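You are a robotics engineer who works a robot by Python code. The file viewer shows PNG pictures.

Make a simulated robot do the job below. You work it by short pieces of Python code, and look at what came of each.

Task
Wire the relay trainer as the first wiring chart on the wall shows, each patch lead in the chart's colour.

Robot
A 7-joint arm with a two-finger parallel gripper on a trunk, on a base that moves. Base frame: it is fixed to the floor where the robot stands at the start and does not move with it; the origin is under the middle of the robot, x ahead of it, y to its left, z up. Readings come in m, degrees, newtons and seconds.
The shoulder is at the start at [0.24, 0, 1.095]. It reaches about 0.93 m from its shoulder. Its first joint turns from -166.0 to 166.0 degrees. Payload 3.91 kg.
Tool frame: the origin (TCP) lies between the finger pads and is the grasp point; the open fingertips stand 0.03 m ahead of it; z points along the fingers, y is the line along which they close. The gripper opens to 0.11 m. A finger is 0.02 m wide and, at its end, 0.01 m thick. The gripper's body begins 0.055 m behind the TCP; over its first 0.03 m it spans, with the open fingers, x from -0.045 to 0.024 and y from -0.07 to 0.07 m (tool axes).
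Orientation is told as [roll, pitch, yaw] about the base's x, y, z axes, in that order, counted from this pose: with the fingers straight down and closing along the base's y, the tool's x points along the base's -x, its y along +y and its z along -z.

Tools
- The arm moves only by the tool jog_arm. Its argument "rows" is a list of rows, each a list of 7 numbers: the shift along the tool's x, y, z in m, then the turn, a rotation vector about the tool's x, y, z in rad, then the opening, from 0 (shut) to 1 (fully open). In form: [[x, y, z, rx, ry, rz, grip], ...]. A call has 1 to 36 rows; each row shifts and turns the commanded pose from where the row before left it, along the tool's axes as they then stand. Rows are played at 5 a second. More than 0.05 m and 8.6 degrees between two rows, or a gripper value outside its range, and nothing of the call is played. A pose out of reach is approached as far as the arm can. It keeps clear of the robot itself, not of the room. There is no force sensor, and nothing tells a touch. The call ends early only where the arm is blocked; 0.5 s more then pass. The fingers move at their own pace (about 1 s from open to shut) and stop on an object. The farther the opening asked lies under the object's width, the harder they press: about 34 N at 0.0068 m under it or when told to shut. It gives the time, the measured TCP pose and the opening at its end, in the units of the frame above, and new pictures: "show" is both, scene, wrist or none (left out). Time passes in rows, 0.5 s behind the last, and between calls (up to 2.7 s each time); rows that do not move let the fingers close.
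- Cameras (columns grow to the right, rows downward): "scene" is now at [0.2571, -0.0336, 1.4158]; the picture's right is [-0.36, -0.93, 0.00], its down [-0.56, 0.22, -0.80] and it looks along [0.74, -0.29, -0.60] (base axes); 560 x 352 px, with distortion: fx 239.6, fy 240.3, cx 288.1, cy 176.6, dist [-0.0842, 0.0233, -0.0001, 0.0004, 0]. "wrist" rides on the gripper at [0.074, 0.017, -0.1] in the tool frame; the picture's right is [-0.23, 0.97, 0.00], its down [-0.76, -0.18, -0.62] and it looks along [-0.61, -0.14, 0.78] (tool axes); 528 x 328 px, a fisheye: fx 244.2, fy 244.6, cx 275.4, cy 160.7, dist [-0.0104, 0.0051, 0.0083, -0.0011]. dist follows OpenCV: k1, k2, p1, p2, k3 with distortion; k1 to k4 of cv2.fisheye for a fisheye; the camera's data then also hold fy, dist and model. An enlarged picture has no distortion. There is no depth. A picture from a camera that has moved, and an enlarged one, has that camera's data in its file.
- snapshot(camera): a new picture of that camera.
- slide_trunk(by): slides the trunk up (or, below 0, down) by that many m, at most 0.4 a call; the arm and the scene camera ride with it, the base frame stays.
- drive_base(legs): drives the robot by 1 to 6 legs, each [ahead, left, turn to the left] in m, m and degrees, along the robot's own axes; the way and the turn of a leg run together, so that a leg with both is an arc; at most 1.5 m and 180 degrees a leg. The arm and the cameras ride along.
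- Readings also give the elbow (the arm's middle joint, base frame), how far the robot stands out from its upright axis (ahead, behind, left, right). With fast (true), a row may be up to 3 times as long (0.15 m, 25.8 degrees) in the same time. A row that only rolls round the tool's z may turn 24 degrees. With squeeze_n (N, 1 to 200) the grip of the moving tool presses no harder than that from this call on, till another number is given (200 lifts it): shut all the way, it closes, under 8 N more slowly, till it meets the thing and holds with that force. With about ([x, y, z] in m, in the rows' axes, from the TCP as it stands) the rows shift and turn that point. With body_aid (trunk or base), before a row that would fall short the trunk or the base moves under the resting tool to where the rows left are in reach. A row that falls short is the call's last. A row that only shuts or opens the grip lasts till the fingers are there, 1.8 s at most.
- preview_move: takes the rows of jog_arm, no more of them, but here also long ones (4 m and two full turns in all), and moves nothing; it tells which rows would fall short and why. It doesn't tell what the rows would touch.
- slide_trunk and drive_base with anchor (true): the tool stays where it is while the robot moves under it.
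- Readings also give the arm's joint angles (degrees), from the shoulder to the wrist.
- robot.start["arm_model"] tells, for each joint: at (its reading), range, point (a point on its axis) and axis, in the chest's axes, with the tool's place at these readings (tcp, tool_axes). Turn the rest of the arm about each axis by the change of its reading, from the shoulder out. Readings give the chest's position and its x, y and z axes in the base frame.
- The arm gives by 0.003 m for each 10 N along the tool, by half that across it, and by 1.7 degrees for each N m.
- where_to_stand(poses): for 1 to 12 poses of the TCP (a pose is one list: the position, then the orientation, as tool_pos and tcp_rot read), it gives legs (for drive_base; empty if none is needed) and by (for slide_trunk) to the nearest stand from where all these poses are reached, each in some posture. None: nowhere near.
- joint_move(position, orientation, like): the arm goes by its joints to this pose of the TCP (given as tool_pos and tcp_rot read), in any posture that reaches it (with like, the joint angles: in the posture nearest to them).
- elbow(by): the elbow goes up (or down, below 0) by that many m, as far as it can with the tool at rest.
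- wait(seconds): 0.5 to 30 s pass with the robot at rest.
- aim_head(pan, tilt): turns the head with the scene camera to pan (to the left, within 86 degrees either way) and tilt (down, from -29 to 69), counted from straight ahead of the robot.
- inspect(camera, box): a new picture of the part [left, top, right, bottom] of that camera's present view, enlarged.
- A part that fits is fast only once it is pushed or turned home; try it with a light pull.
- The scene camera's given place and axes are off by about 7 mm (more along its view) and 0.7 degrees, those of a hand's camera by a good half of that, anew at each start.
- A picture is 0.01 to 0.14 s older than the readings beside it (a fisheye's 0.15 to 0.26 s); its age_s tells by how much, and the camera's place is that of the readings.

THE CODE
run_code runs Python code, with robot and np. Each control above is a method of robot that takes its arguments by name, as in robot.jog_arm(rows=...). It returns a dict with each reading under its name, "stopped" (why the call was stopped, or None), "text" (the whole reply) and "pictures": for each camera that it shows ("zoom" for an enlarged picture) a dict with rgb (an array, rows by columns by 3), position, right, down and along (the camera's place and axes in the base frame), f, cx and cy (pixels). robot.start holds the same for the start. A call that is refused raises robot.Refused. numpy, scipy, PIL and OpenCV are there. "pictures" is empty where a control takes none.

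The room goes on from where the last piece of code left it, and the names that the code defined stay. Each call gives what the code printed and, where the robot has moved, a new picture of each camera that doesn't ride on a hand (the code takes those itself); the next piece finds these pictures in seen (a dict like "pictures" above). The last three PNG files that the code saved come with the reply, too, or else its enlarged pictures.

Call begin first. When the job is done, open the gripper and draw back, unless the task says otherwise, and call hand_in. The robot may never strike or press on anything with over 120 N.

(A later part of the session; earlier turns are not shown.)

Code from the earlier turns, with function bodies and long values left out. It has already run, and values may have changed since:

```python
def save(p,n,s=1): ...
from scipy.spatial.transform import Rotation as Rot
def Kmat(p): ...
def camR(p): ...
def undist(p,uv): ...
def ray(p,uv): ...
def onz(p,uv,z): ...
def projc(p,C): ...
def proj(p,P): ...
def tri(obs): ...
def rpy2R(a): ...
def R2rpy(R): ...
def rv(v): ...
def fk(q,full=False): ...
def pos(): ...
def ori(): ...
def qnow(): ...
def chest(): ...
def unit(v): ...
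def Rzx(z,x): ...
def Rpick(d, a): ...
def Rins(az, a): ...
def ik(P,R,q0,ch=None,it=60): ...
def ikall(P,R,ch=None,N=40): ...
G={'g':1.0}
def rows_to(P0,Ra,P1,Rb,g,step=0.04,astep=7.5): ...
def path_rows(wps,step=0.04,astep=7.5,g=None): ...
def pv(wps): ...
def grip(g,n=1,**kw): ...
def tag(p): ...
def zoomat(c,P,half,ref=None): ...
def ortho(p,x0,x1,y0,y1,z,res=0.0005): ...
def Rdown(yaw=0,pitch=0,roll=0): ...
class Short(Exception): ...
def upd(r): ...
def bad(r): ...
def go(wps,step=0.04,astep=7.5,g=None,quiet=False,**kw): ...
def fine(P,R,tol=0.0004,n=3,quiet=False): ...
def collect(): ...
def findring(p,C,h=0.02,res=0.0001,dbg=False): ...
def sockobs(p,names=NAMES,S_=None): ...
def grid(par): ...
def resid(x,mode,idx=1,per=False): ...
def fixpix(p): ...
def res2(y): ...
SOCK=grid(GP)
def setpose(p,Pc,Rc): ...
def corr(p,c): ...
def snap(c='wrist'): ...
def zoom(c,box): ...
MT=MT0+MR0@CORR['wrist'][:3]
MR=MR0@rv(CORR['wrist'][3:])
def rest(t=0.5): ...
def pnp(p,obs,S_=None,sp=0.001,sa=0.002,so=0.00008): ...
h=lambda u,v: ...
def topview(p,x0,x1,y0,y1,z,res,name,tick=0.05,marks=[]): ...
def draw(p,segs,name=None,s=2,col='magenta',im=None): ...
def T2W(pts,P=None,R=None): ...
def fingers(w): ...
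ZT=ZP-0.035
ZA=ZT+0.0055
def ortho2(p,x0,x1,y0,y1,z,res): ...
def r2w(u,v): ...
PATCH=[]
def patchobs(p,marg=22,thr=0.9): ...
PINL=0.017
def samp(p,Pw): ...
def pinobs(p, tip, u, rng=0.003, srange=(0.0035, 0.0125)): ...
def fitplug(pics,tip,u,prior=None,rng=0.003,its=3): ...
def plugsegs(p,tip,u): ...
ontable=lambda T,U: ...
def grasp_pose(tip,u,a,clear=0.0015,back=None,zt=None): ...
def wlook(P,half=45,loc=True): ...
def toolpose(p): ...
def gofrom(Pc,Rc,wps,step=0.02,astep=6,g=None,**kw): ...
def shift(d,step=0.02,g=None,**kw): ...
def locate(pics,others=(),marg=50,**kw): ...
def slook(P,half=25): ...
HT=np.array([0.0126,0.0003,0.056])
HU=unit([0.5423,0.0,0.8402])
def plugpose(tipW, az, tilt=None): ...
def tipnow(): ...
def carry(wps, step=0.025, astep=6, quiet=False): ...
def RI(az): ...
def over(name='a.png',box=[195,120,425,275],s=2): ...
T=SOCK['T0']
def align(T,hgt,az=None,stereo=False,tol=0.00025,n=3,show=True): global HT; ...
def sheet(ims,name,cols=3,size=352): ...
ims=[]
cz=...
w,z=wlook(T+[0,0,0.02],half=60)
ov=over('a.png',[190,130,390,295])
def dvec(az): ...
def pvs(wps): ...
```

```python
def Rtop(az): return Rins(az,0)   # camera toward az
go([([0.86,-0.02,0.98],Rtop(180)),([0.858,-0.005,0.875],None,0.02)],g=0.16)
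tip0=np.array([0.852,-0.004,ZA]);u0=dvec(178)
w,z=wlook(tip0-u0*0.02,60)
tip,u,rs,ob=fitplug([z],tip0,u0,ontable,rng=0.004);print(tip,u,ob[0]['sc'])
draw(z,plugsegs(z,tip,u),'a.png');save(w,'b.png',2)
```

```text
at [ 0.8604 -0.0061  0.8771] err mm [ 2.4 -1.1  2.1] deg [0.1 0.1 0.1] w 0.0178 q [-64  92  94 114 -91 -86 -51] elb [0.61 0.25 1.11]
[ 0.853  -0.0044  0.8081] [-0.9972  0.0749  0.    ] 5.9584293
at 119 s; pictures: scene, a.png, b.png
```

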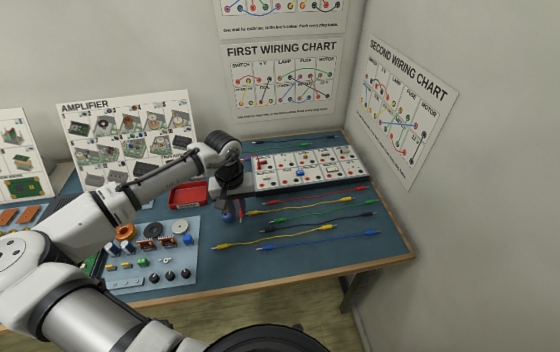

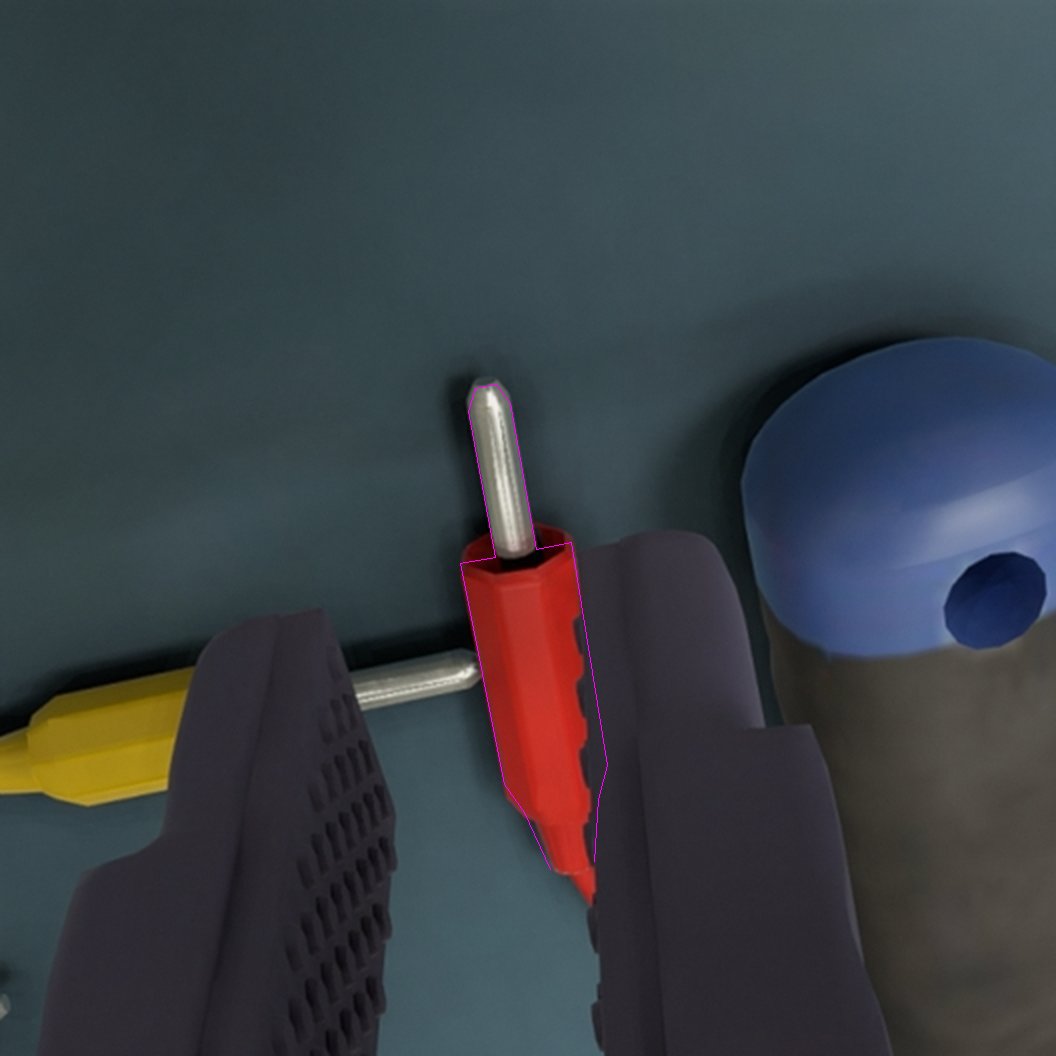

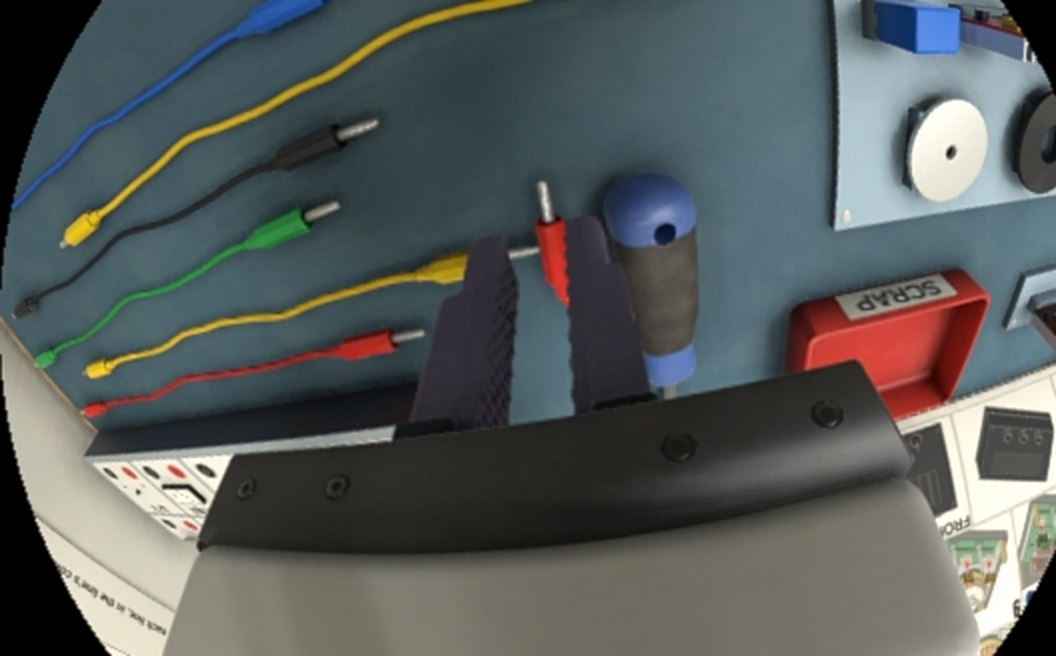

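```python
Pc,Rc=toolpose(w)
Pg=tip-u*0.003;Pg[2]=ZT+0.032
grip(0.12)
gofrom(Pc,Rc,[(Pg+[0,0,0.015],Rtop(177)),(Pg,None,0.006)])
print(pos()-Pg)
grip(0.0,2)
shift([-0.036,-0.006,0.001],0.008)
grip(0.14,2)
shift([0,0,0.04],0.015)
tip0=tip+[-0.036,-0.006,0]
w,z=wlook(tip0-u*0.02,60)
tip,u,rs,ob=fitplug([z],tip0,u,ontable,rng=0.005);print(tip,u,ob[0]['sc'])
draw(z,plugsegs(z,tip,u),'a.png');save(w,'b.png',2)
```

```text
grip 0.0136
[ 0.001   0.001  -0.0005]
grip 0.0024
grip 0.0156
[ 0.8173 -0.0094  0.8081] [-1.      0.0045 -0.    ] 6.6068335
at 126 s; pictures: scene, a.png, b.png
```

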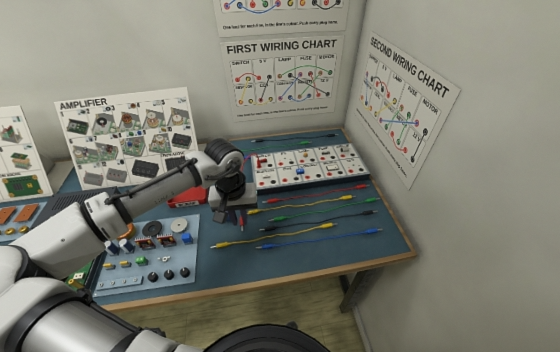

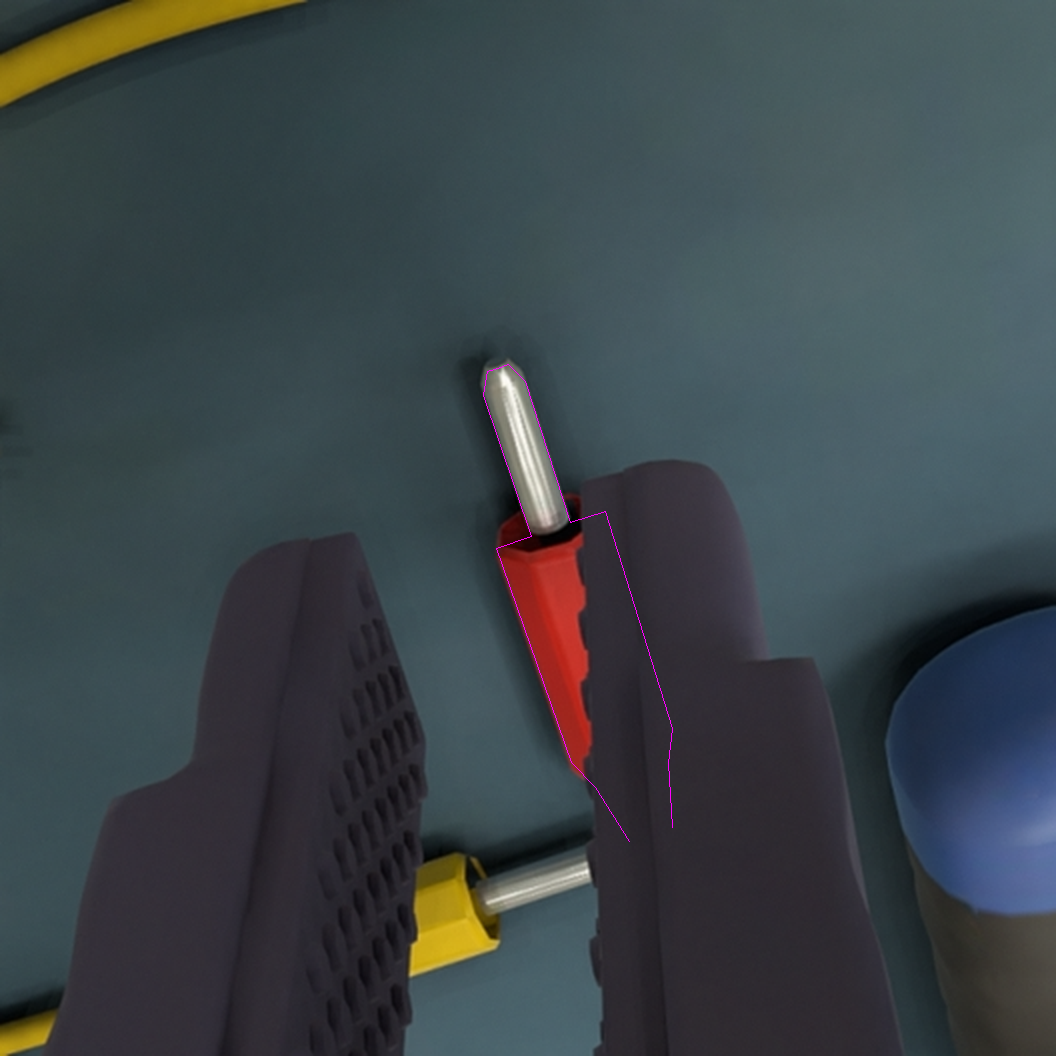

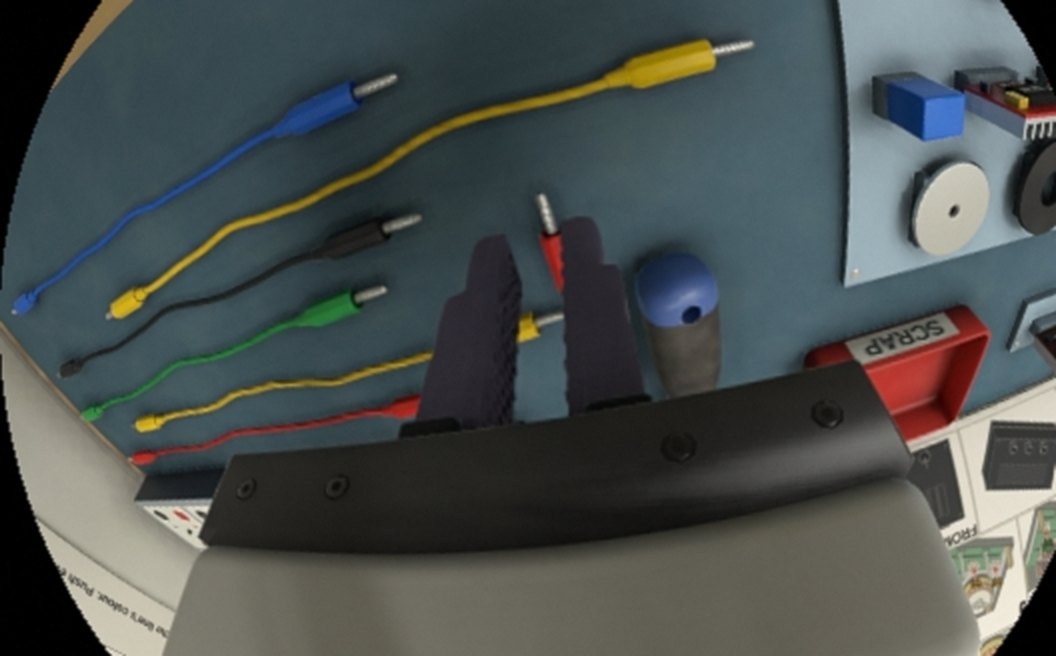

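```python
def gp(tip,u,a,clear): return grasp_pose(tip,u,a,clear=clear,back=0.02*np.sin(np.radians(a))+0.0045)
PK={}
def pre(tip0,u0,a,opn=0.2,rng=0.005,via=None,hi=0.07):
    tip0=np.array([tip0[0],tip0[1],ZA]);u0=unit([u0[0],u0[1],0])
    Pg,Rg=gp(tip0,u0,a,0.0)
    go((via or [])+[(Pg+[0,0,hi],Rg)],g=opn,quiet=True)
    go([(Pg+[0,0,0.028],Rg,0.015)])
    w,z=wlook(tip0-u0*0.02,48)
    tip,u,rs,ob=fitplug([z],tip0,u0,ontable,rng=rng);print('plug',tip,'az',np.degrees(np.arctan2(u[1],u[0])).round(1),'score',round(float(ob[0]['sc']),1))
    PK.update(tip=tip,u=u,a=a,w=w,im=draw(z,plugsegs(z,tip,u)))
    return ob[0]['sc']
def down(clear=0.004):
    tip,u,a=PK['tip'],PK['u'],PK['a'];Pc,Rc=toolpose(PK['w']);Pg,Rg=gp(tip,u,a,clear)
    gofrom(Pc,Rc,[(np.r_[Pg[:2],max(Pg[2],Pc[2]-0.008)],Rg,0.008),(Pg,Rg,0.005)])
    w,z=wlook(tip-u*0.02,48);Pc,Rc=toolpose(w)
    t2,u2,rs,ob=fitplug([z],tip,u,ontable,rng=0.004)
    C=np.array([-0.01,0,0.03])
    print('plug moved mm',((t2-tip)*1000).round(1),'az',np.degrees(np.arctan2(u2[1],u2[0])).round(1),'score',round(float(ob[0]['sc']),1),'corner mm cam',round(((Pc+Rc@C)[2]-ZT)*1000,1),'tcp',round(((pos()+ori()@C)[2]-ZT)*1000,1),'in tool',Rc.T@(t2-Pc),Rc.T@u2)
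    PK.update(tip=t2,u=u2,w=w,im2=draw(z,plugsegs(z,t2,u2)))
def close(clear=0.0003,lift=0.02):
    global HT,HU
    tip,u,a=PK['tip'],PK['u'],PK['a'];Pc,Rc=toolpose(PK['w']);Pg,Rg=gp(tip,u,a,clear)
    gofrom(Pc,Rc,[(Pg,Rg,0.003)])
    grip(0.125);wd=grip(0.0,2)
    w,z=wlook(tip-u*0.02,42);Pc,Rc=toolpose(w)
    t2,u2,rs,ob=fitplug([z],tip,u,ontable,rng=0.003)
    HT,HU=Rc.T@(t2-Pc),Rc.T@u2;print('held (bench)',HT,HU,'angle',np.degrees(np.arctan2(HU[0],HU[2])).round(1))
    PK['im3']=draw(z,plugsegs(z,t2,u2));PK['HT0'],PK['HU0']=HT.copy(),HU.copy()
    if lift: shift([0,0,lift],0.008)
def stereo(upd_=True,sa=0.012):
    global HT,HU
    w,z=wlook(T2W(HT-0.01*HU),42);Pc,Rc=toolpose(w)
    s,zs_=slook(Pc+Rc@(HT-0.015*HU),20)
    pr=lambda T_,U_:list((Rc.T@U_-HU)/sa)+list((Rc.T@(T_-Pc)-HT)/0.001)
    t3,u3,rs,ob=fitplug([z,zs_],Pc+Rc@HT,Rc@HU,pr,rng=0.002)
    print('held (stereo)',Rc.T@(t3-Pc),Rc.T@u3,'res',rs.round(1),'scores',[round(float(b['sc']),1) for b in ob])
    PK['im4']=draw(z,plugsegs(z,t3,u3));PK['im5']=draw(zs_,plugsegs(zs_,t3,u3))
    if upd_: HT,HU=Rc.T@(t3-Pc),Rc.T@u3
shift([0,0,0.05],0.02)
pre(tip,u,48,opn=0.19);down()
sheet([PK['im'],PK['im2']],'a.png',2,600);save(PK['w'],'b.png',2)
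```

```text
at [ 0.8664 -0.0099  0.859 ] err mm [ 0.1 -0.3 -0.6] deg [-0.  -0.2 -0.2] w 0.0207 q [ -42   97  112   80 -124 -105  -33] elb [0.7  0.15 1.13]
plug [ 0.8183 -0.0098  0.8081] az 179.7 score 6.6
plug moved mm [-0.  -0.2  0. ] az 179.7 score 6.7 corner mm cam 5.1 tcp 2.8 in tool [ 0.0164 -0.0004  0.0534] [ 0.7418 -0.0024  0.6706]
at 133 s; pictures: scene, a.png, b.png
```

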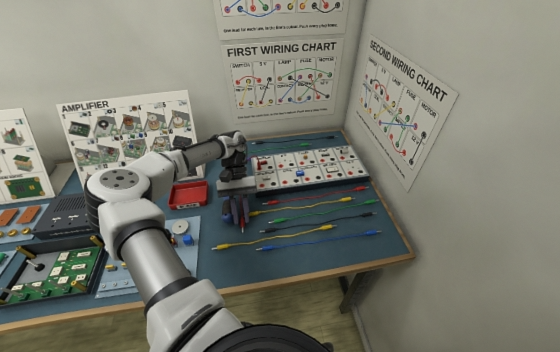

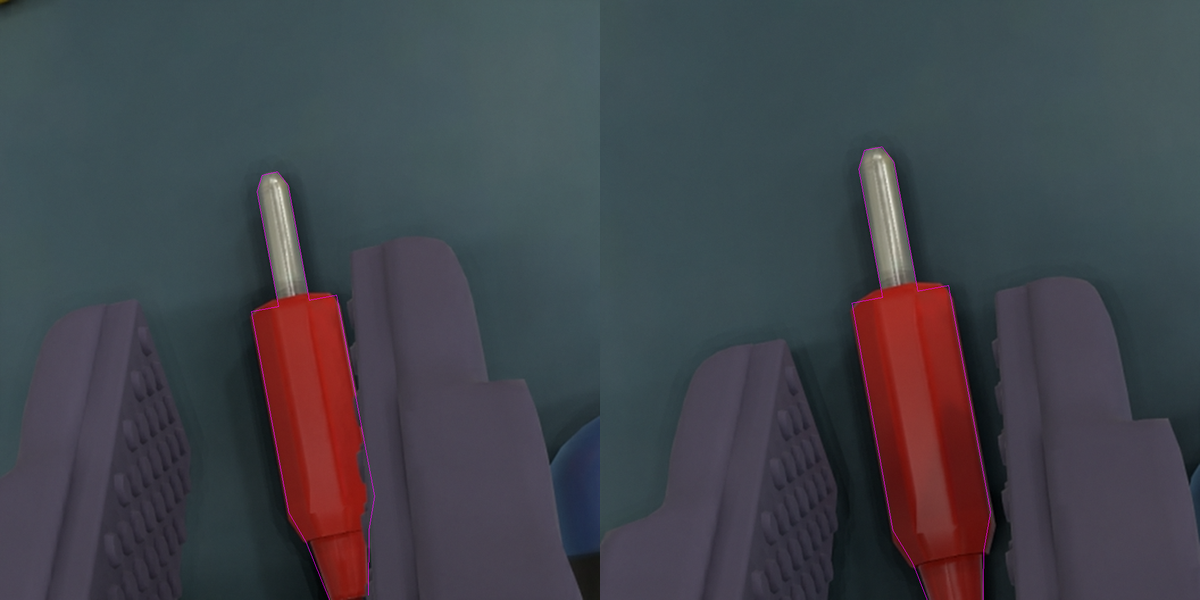

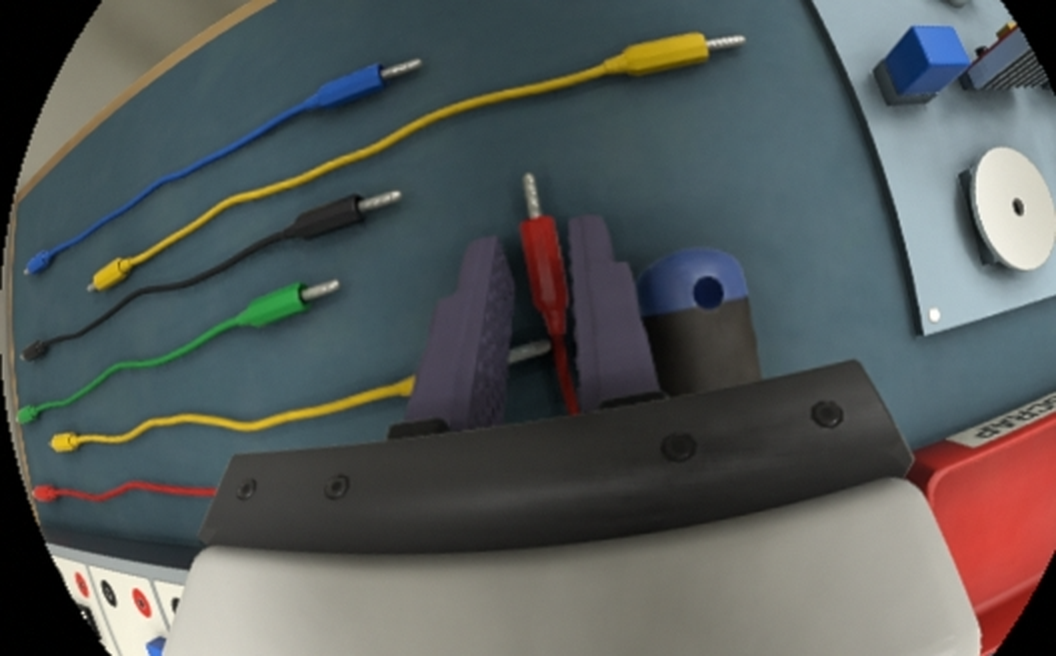

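```python
def wlook(P,half=45,loc=True):
    rest();w=snap();z=zoomat('wrist',P,half,w);ex=[];n=0
    Pt,Rt=w['P']+w['R']@MT+[0,0,0.0008],w['R']@MR
    Pm=(Pt+w['position'])/2;Rm=Rot.from_matrix([Rt,camR(w)]).mean().as_matrix()
    setpose(w,Pm,Rm);setpose(z,Pm,Rm)
    if loc:
        c=[C for C,_ in PATCH if (C-w['position'])@w['along']>0.02 and 35<proj(w,C)[0][0]<495 and 5<proj(w,C)[0][1]<(215 if 110<proj(w,C)[0][0]<460 else 290)]
        if len(c)>4:
            c=np.array(c);c=c[np.argsort(np.linalg.norm(c-w['position'],axis=1))[:16]]
            ex=[zoomat('wrist',c.mean(0),65,w)];setpose(ex[0],Pm,Rm);n=locate(ex+[z],[w])
    w['n']=n;z['n']=n
    return w,z
close();stereo()
sheet([PK['im3'],PK['im4'],PK['im5']],'a.png',3,500)
```

```text
grip 0.0136
grip 0.0097
held (bench) [0.0207 0.001  0.05  ] [0.741  0.0268 0.6709] angle 47.8
locate wrist 33 patches; shift mm [-1.6  0.2  0.3] deg [ 0.1   0.07 -0.16] rms 0.039
locate scene 81 patches; shift mm [ 0.4 -0.2  0.9] deg [0.02 0.06 0.  ] rms 0.028
held (stereo) [0.0206 0.0009 0.0506] [0.7393 0.0251 0.6729] res [ 0.  -0.3 -0.3 -0.4  0.2  0.1  0.5  1.   1.1 -0.3  0.7 -0.1 -0.1  0.2 -0.2 -0.1  0.5] scores [6.0, 6.0]
at 137 s; pictures: scene, a.png
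```

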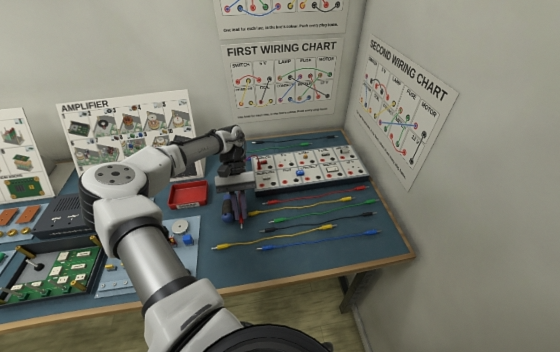

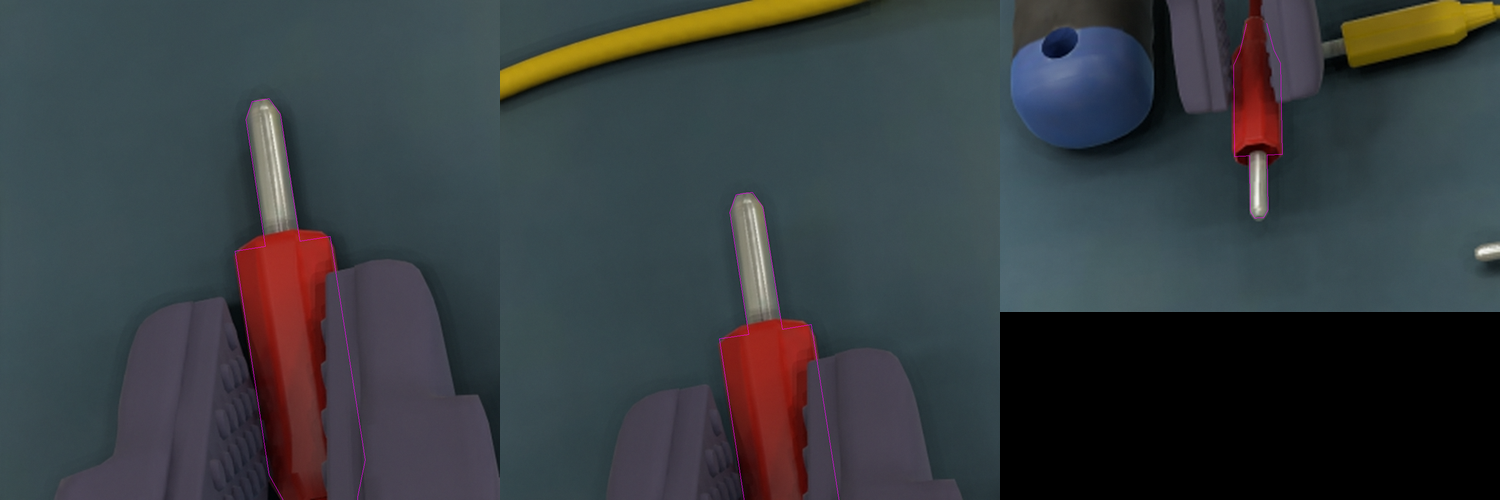

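```python
T=SOCK['T2']
carry([([0.87,-0.02,0.89],None),([0.96,-0.04,0.93],RI(180)),([1.06,-0.10,0.94],None),([1.11,-0.157,0.91],None)],step=0.015);rest()
over('a.png',[190,120,390,245]);save(snap(),'b.png',2)
```

```text
tip [ 1.1096 -0.1564  0.9084] w 0.0097 q [-38  98  98  97 -52 -60 -75] elb [0.72 0.13 1.14]
at 145 s; pictures: scene, a.png, b.png
```

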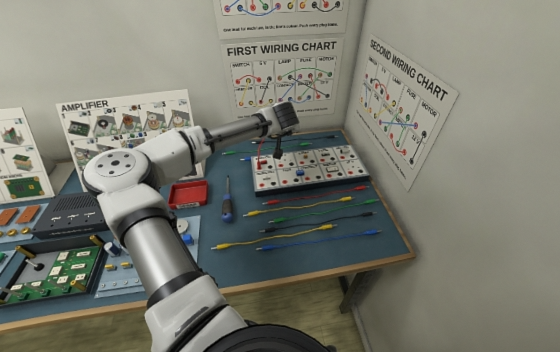

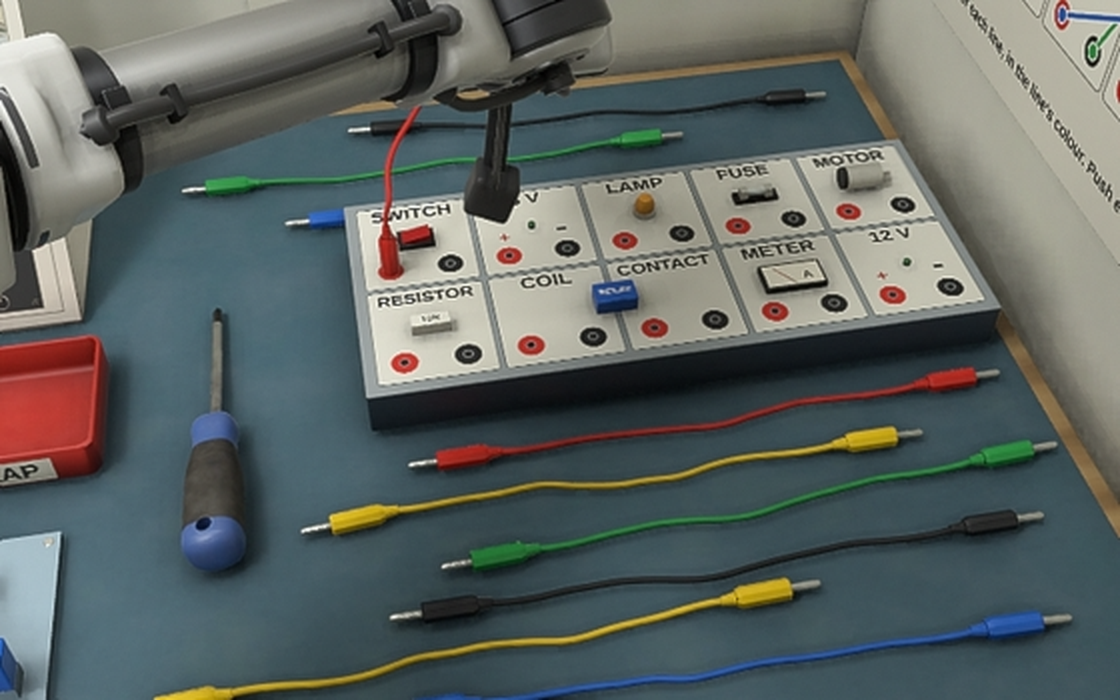

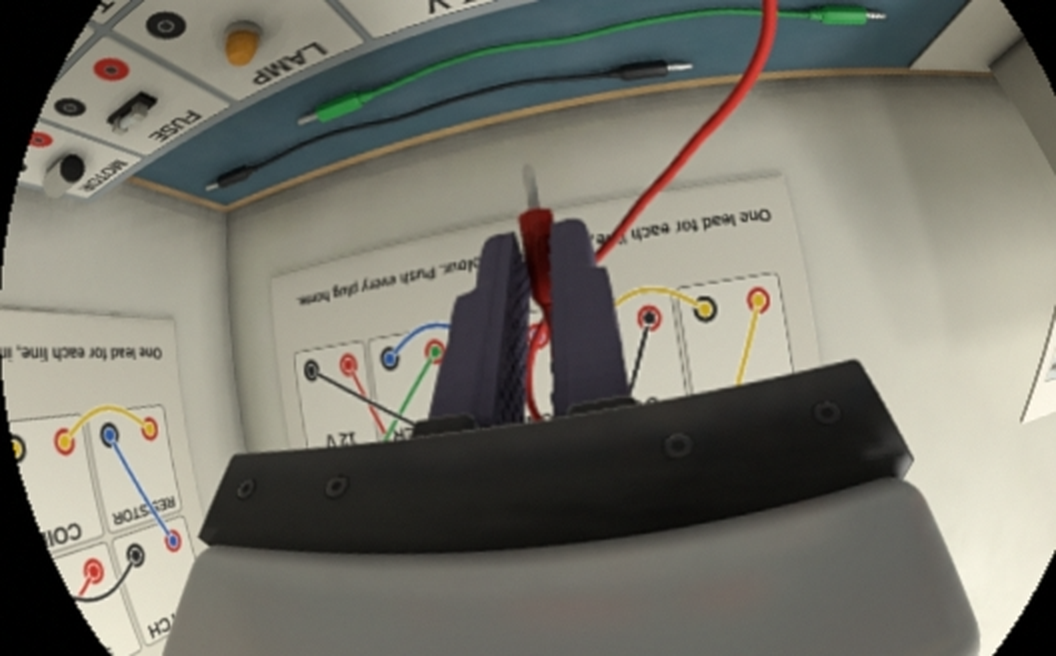

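```python
carry([(T+[0,0,0.04],None),(T+[0,0,0.012],None,0.008)],step=0.015)
w,z,Pc,Rc=align(T,0.0035,n=5,tol=0.0004)
save(w,'a.png',2)
```

```text
tip [ 1.0451 -0.1564  0.8513] w 0.0097 q [-43  94 102 111 -41 -64 -85] elb [0.7  0.16 1.11]
locate wrist 16 patches; shift mm [ 0.6 -0.5 -0.4] deg [-0.07  0.1  -0.1 ] rms 0.032
  tip err mm [-0.32 -0.75 10.54] tilt deg [ 0.  -0.2]
locate wrist 11 patches; shift mm [ 1.6 -0.3  0.4] deg [-0.02  0.13 -0.1 ] rms 0.04
  tip err mm [ 2.16  0.36 -0.9 ] tilt deg [ 0.  -0.2]
locate wrist 11 patches; shift mm [ 1.5 -0.6  0.6] deg [-0.02  0.07 -0.04] rms 0.032
  tip err mm [-0.03 -0.23  0.22] tilt deg [ 0.1 -0.2]
at 150 s; pictures: scene, b.png, a.png
```

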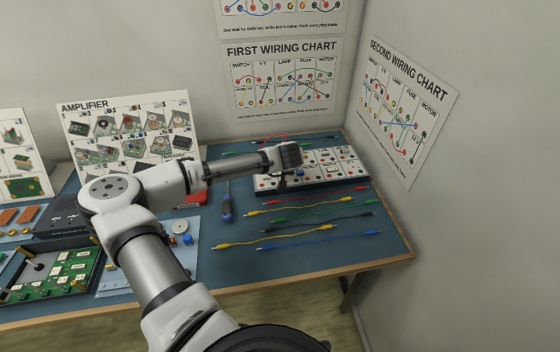

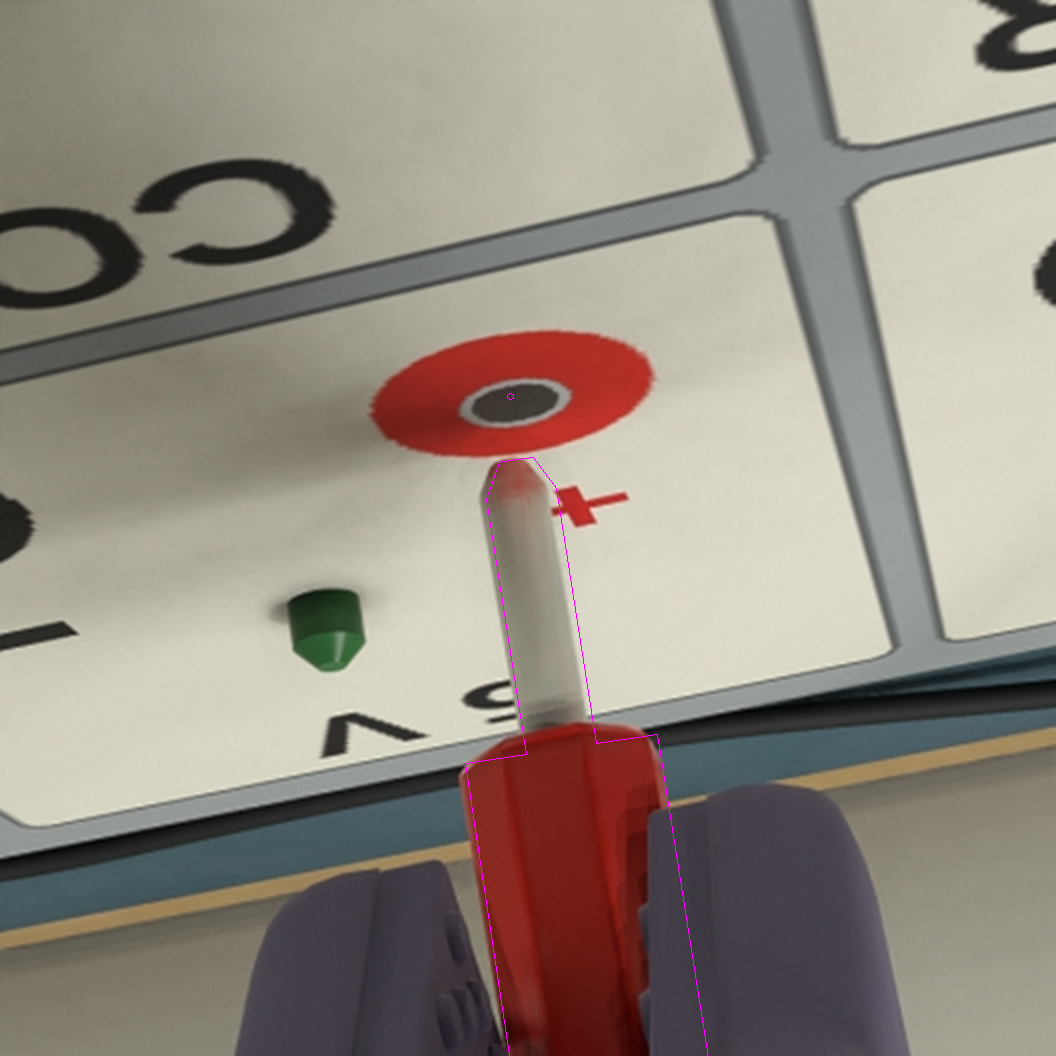

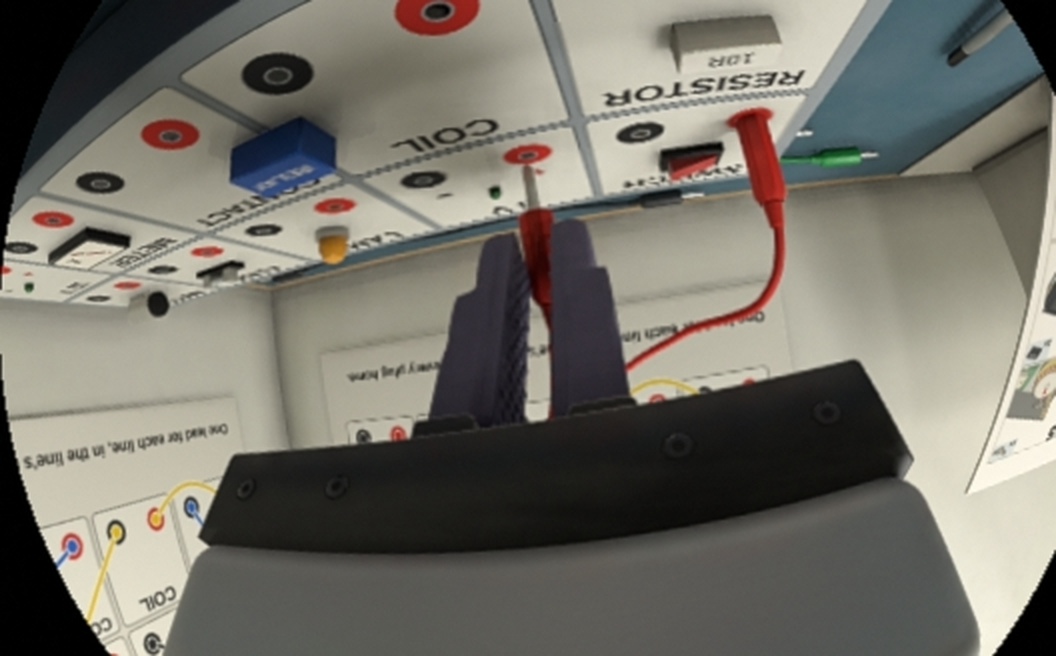

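```python
INS={}
def retip(z,Pc,Rc):
    global HT,HU
    ray_=unit(HT-MT)
    pr=lambda T_,U_:list((Rc.T@U_-HU)/0.01)+list((Rc.T@(T_-Pc)-HT)/0.002)+[ray_@(Rc.T@(T_-Pc)-HT)/0.00005]
    t3,u3,rs,ob=fitplug([z],Pc+Rc@HT,Rc@HU,pr,rng=0.0015,its=2)
    d=Rc.T@(t3-Pc)-HT
    ok=ob[0]['sc']>3.5 and np.linalg.norm(d)<0.0012
    print('  retip mm',(d*1000).round(2),'score',round(float(ob[0]['sc']),1),'used' if ok else 'NOT used')
    if ok: HT,HU=HT+d,Rc.T@u3
def meas(T,half=42,rt=False):
    w,z=wlook(T+[0,0,0.008],half=half);Pc,Rc=toolpose(w)
    if rt: retip(z,Pc,Rc)
    tp=Pc+Rc@HT;uu=Rc@HU
    im=draw(z,plugsegs(z,tp,uu)+[[T]]);INS.update(w=w,z=z,im=im)
    return tp-T,uu,Pc,Rc,w['n']
_l2=locate
VERB={'v':False}
def locate(pics,others=(),**kw): return _l2(pics,others,verbose=VERB['v'],**kw)
def enter(name,n=10):
    T=SOCK[name];cz=None;ims=[]
    for i in range(n):
        e,uu,Pc,Rc,np_=meas(T,rt=(i==0));ims.append(INS['im'])
        if cz is None: cz=e[2]
        print('  enter',(e*1000).round(2),'cmd',round(cz*1000,1),'tilt',np.degrees(uu[:2]).round(1),'patches',np_)
        if np_<4: print('too few patches');break
        if e[2]<-0.003: INS.update(cz=cz,ims=ims);return True
        lat=np.linalg.norm(e[:2])
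        if e[2]>0.004: dz=0.003-e[2]
        elif lat<0.0007 or e[2]<-0.001: dz=-0.0022
        elif e[2]>0.002: dz=0.0015-e[2]
        elif e[2]<0.0003: dz=0.001-cz
        else: dz=0
        if e[2]-(cz+dz)>0.0052 and e[2]<0.004: print('does not enter');break
        R1=rv(np.cross(uu,[0,0,-1.]))@Rc if (np.linalg.norm(uu[:2])>0.012 and e[2]>0.002) else Rc
        gofrom(Pc,Rc,[(T+[0,0,e[2]+dz]-R1@HT,R1)],step=0.004);cz+=dz
    INS.update(cz=cz,ims=ims);return False
def home(name,lim=-0.029):
    T=SOCK[name];cz=INS['cz'];last=None;ims=[]
    for tz in (-0.012,-0.0225,-0.0245,-0.026,-0.0275,-0.029,-0.0305,-0.032):
        if tz<lim-1e-6: break
        shift([0,0,tz-cz],0.002);cz=tz;INS['cz']=cz
        e,uu,Pc,Rc,np_=meas(T,36);ims.append(INS['im'])
        print('  push',(e*1000).round(2),'cmd',round(cz*1000,1),'tilt',np.degrees(uu[:2]).round(1),'patches',np_)
        INS['e']=e
        if tz==-0.012 and e[2]>-0.007: print('stuck');break
        if last is not None and e[2]<-0.016 and last-e[2]<0.00025: INS['ims2']=ims;return True
        last=e[2]
    INS['ims2']=ims;return False
ok=enter('T2')
if ok: print(home('T2'))
sheet(INS['ims'][-3:]+(INS['ims2'][-3:] if ok else []),'a.png',3,450)
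```

```text
retip mm [ 0.34 -0.44  0.06] score 6.7 used
  enter [-0.22 -0.66  3.41] cmd 3.4 tilt [ 0.  -0.5] patches 11
  enter [-0.18 -0.39  0.95] cmd 1.2 tilt [ 0.  -0.5] patches 11
  enter [-0.8   0.47 -0.8 ] cmd -1.0 tilt [ 0.  -0.5] patches 11
  enter [-0.85  0.57  1.31] cmd 1.0 tilt [ 0.  -0.5] patches 11
  enter [ 0.54 -0.53  1.21] cmd 1.0 tilt [ 0.  -0.5] patches 11
  enter [0.64 0.5  1.24] cmd 1.0 tilt [ 0.  -0.5] patches 11
  enter [ 0.54 -0.52  1.13] cmd 1.0 tilt [-0.  -0.5] patches 11
  enter [-0.47 -0.38  2.08] cmd 1.0 tilt [-0.  -0.5] patches 11
  enter [-0.24  0.94 -0.62] cmd -1.2 tilt [ 0.  -0.5] patches 11
  enter [-0.03 -0.03  1.77] cmd 1.0 tilt [ 0.  -0.5] patches 11
at 161 s; pictures: scene, a.png
```

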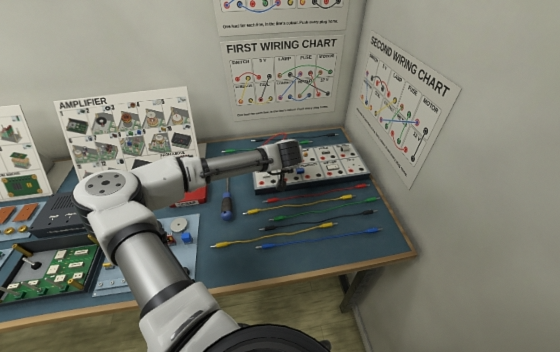

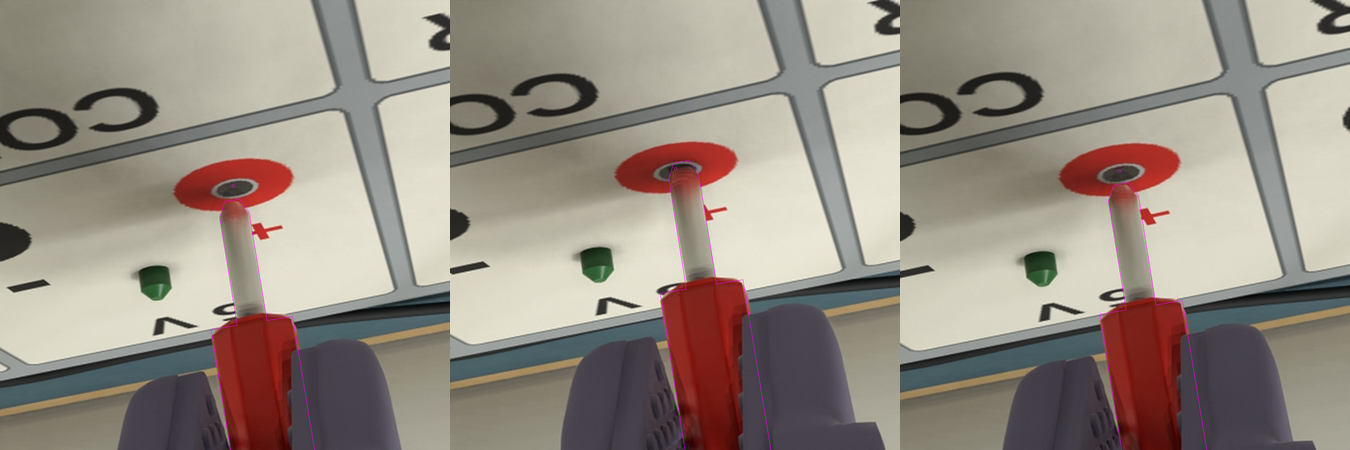

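```python
def enter(name,n=12):
    T=SOCK[name];cz=None;ims=[]
    for i in range(n):
        e,uu,Pc,Rc,np_=meas(T,rt=(i==0));ims.append(INS['im'])
        if cz is None: cz=e[2]
        print('  enter',(e*1000).round(2),'cmd',round(cz*1000,1),'tilt',np.degrees(uu[:2]).round(1),'patches',np_)
        if np_<4: print('too few patches');break
        if e[2]<-0.0026: INS.update(cz=cz,ims=ims);return True
        lat=np.linalg.norm(e[:2])
        if e[2]>0.0045: dz=0.003-e[2]
        elif lat<0.0011 or e[2]<-0.0007: dz=-0.0025
        elif e[2]>0.002: dz=0.0015-e[2]
        elif e[2]<0.0003: dz=0.001-cz
        else: dz=0
        if e[2]-(cz+dz)>0.006 and e[2]<0.004: print('does not enter');break
        R1=rv(np.cross(uu,[0,0,-1.]))@Rc if (np.linalg.norm(uu[:2])>0.012 and e[2]>0.002) else Rc
        k=0.0 if lat>0.0015 else 0.4
        gofrom(Pc,Rc,[(T+[k*e[0],k*e[1],e[2]+dz]-R1@HT,R1)],step=0.004);cz+=dz
    INS.update(cz=cz,ims=ims);return False
ok=enter('T2')
if ok: print(home('T2'))
sheet(INS['ims'][-3:]+(INS['ims2'][-3:] if ok else []),'a.png',3,450)
```

```text
retip mm [ 0.49 -0.1   0.16] score 6.5 used
  enter [-0.02  0.85 -0.79] cmd -0.8 tilt [-0.  -0.7] patches 11
  enter [-0.43  0.02 -3.84] cmd -3.3 tilt [-0.1 -0.7] patches 11
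  push [ -0.4    0.11 -11.1 ] cmd -12.0 tilt [ 0.1 -0.7] patches 8
  push [ -0.09  -0.   -17.89] cmd -22.5 tilt [ 0.8 -0.5] patches 7
  push [  0.04  -0.01 -17.87] cmd -24.5 tilt [ 1.  -0.3] patches 8
True
at 167 s; pictures: scene, a.png
```

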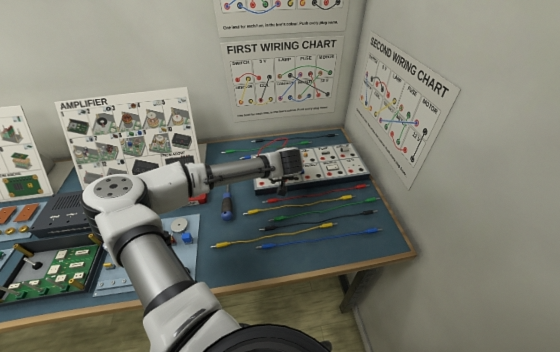

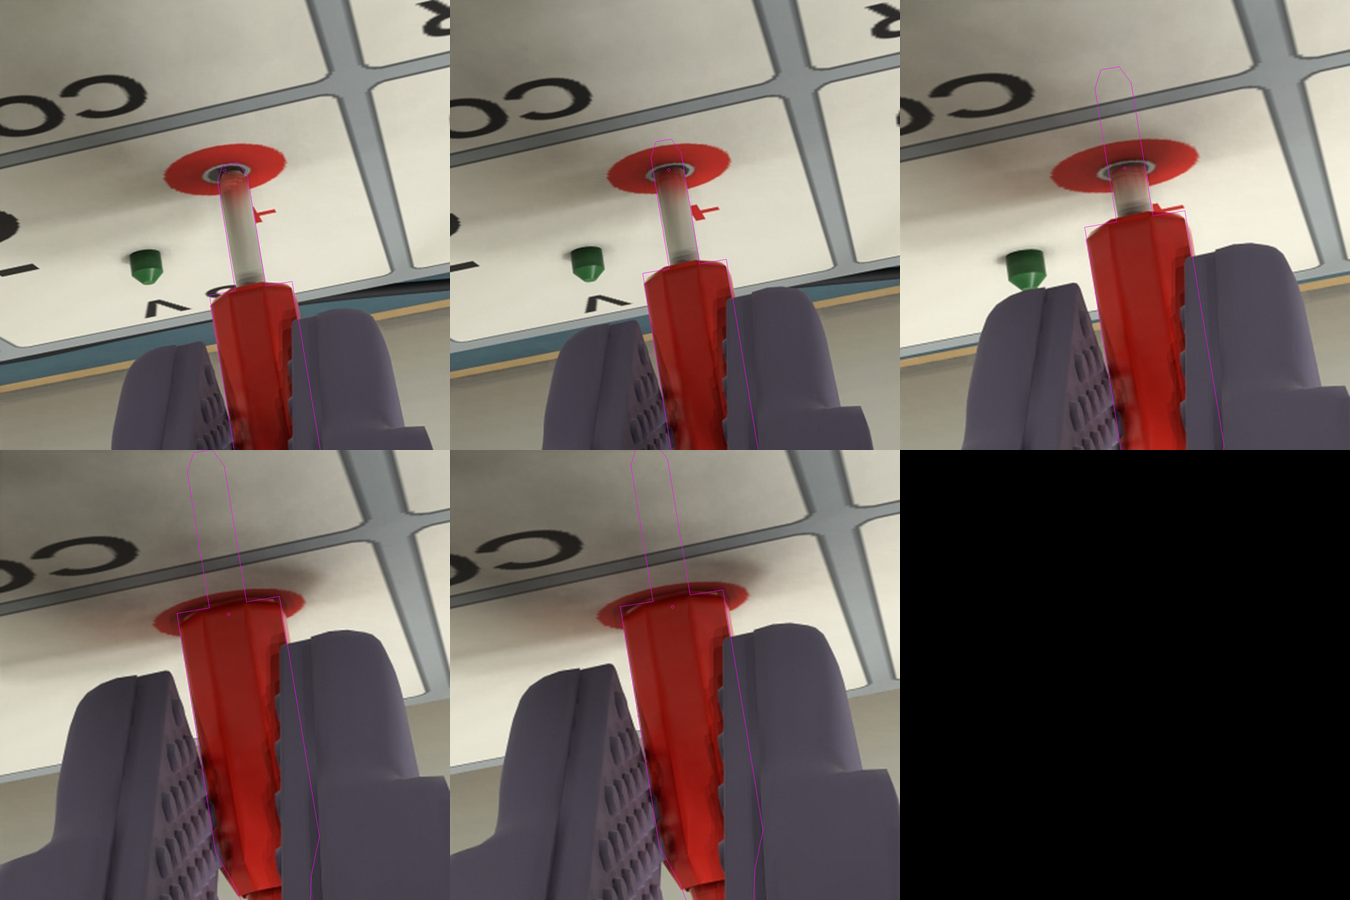

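```python
DONE={'T0':'red'}
def release(name,col,back=0.05,opn=0.17):
    shift([0,0,INS['e'][2]-INS['cz']-0.0005],0.004)
    grip(opn,2)
    shift(-ori()[:,2]*back,0.01)
    w,z=wlook(SOCK[name]+[0,0,0.018],half=40);INS['after']=draw(z,plugsegs(z,SOCK[name]-[0,0,PINL],np.array([0,0,-1.])));DONE[name]=col
release('T2','red');INS['after'].save('b.png')
shift([-0.04,0,0.06],0.02)
go([([0.88,-0.1,1.1],Rins(180,20))]);rest()
ov=over('a.png',[215,115,385,220]);save(snap(),'c.png',2)
```

```text
grip 0.0186
at [ 0.8805 -0.1017  1.1019] err mm [ 0.5 -1.7  1.9] deg [-0.  -0.  -0.2] w 0.0186 q [-56 108  70 115 -98 -91 -63] elb [0.63 0.2  1.22]
at 174 s; pictures: scene, b.png, a.png, c.png
```

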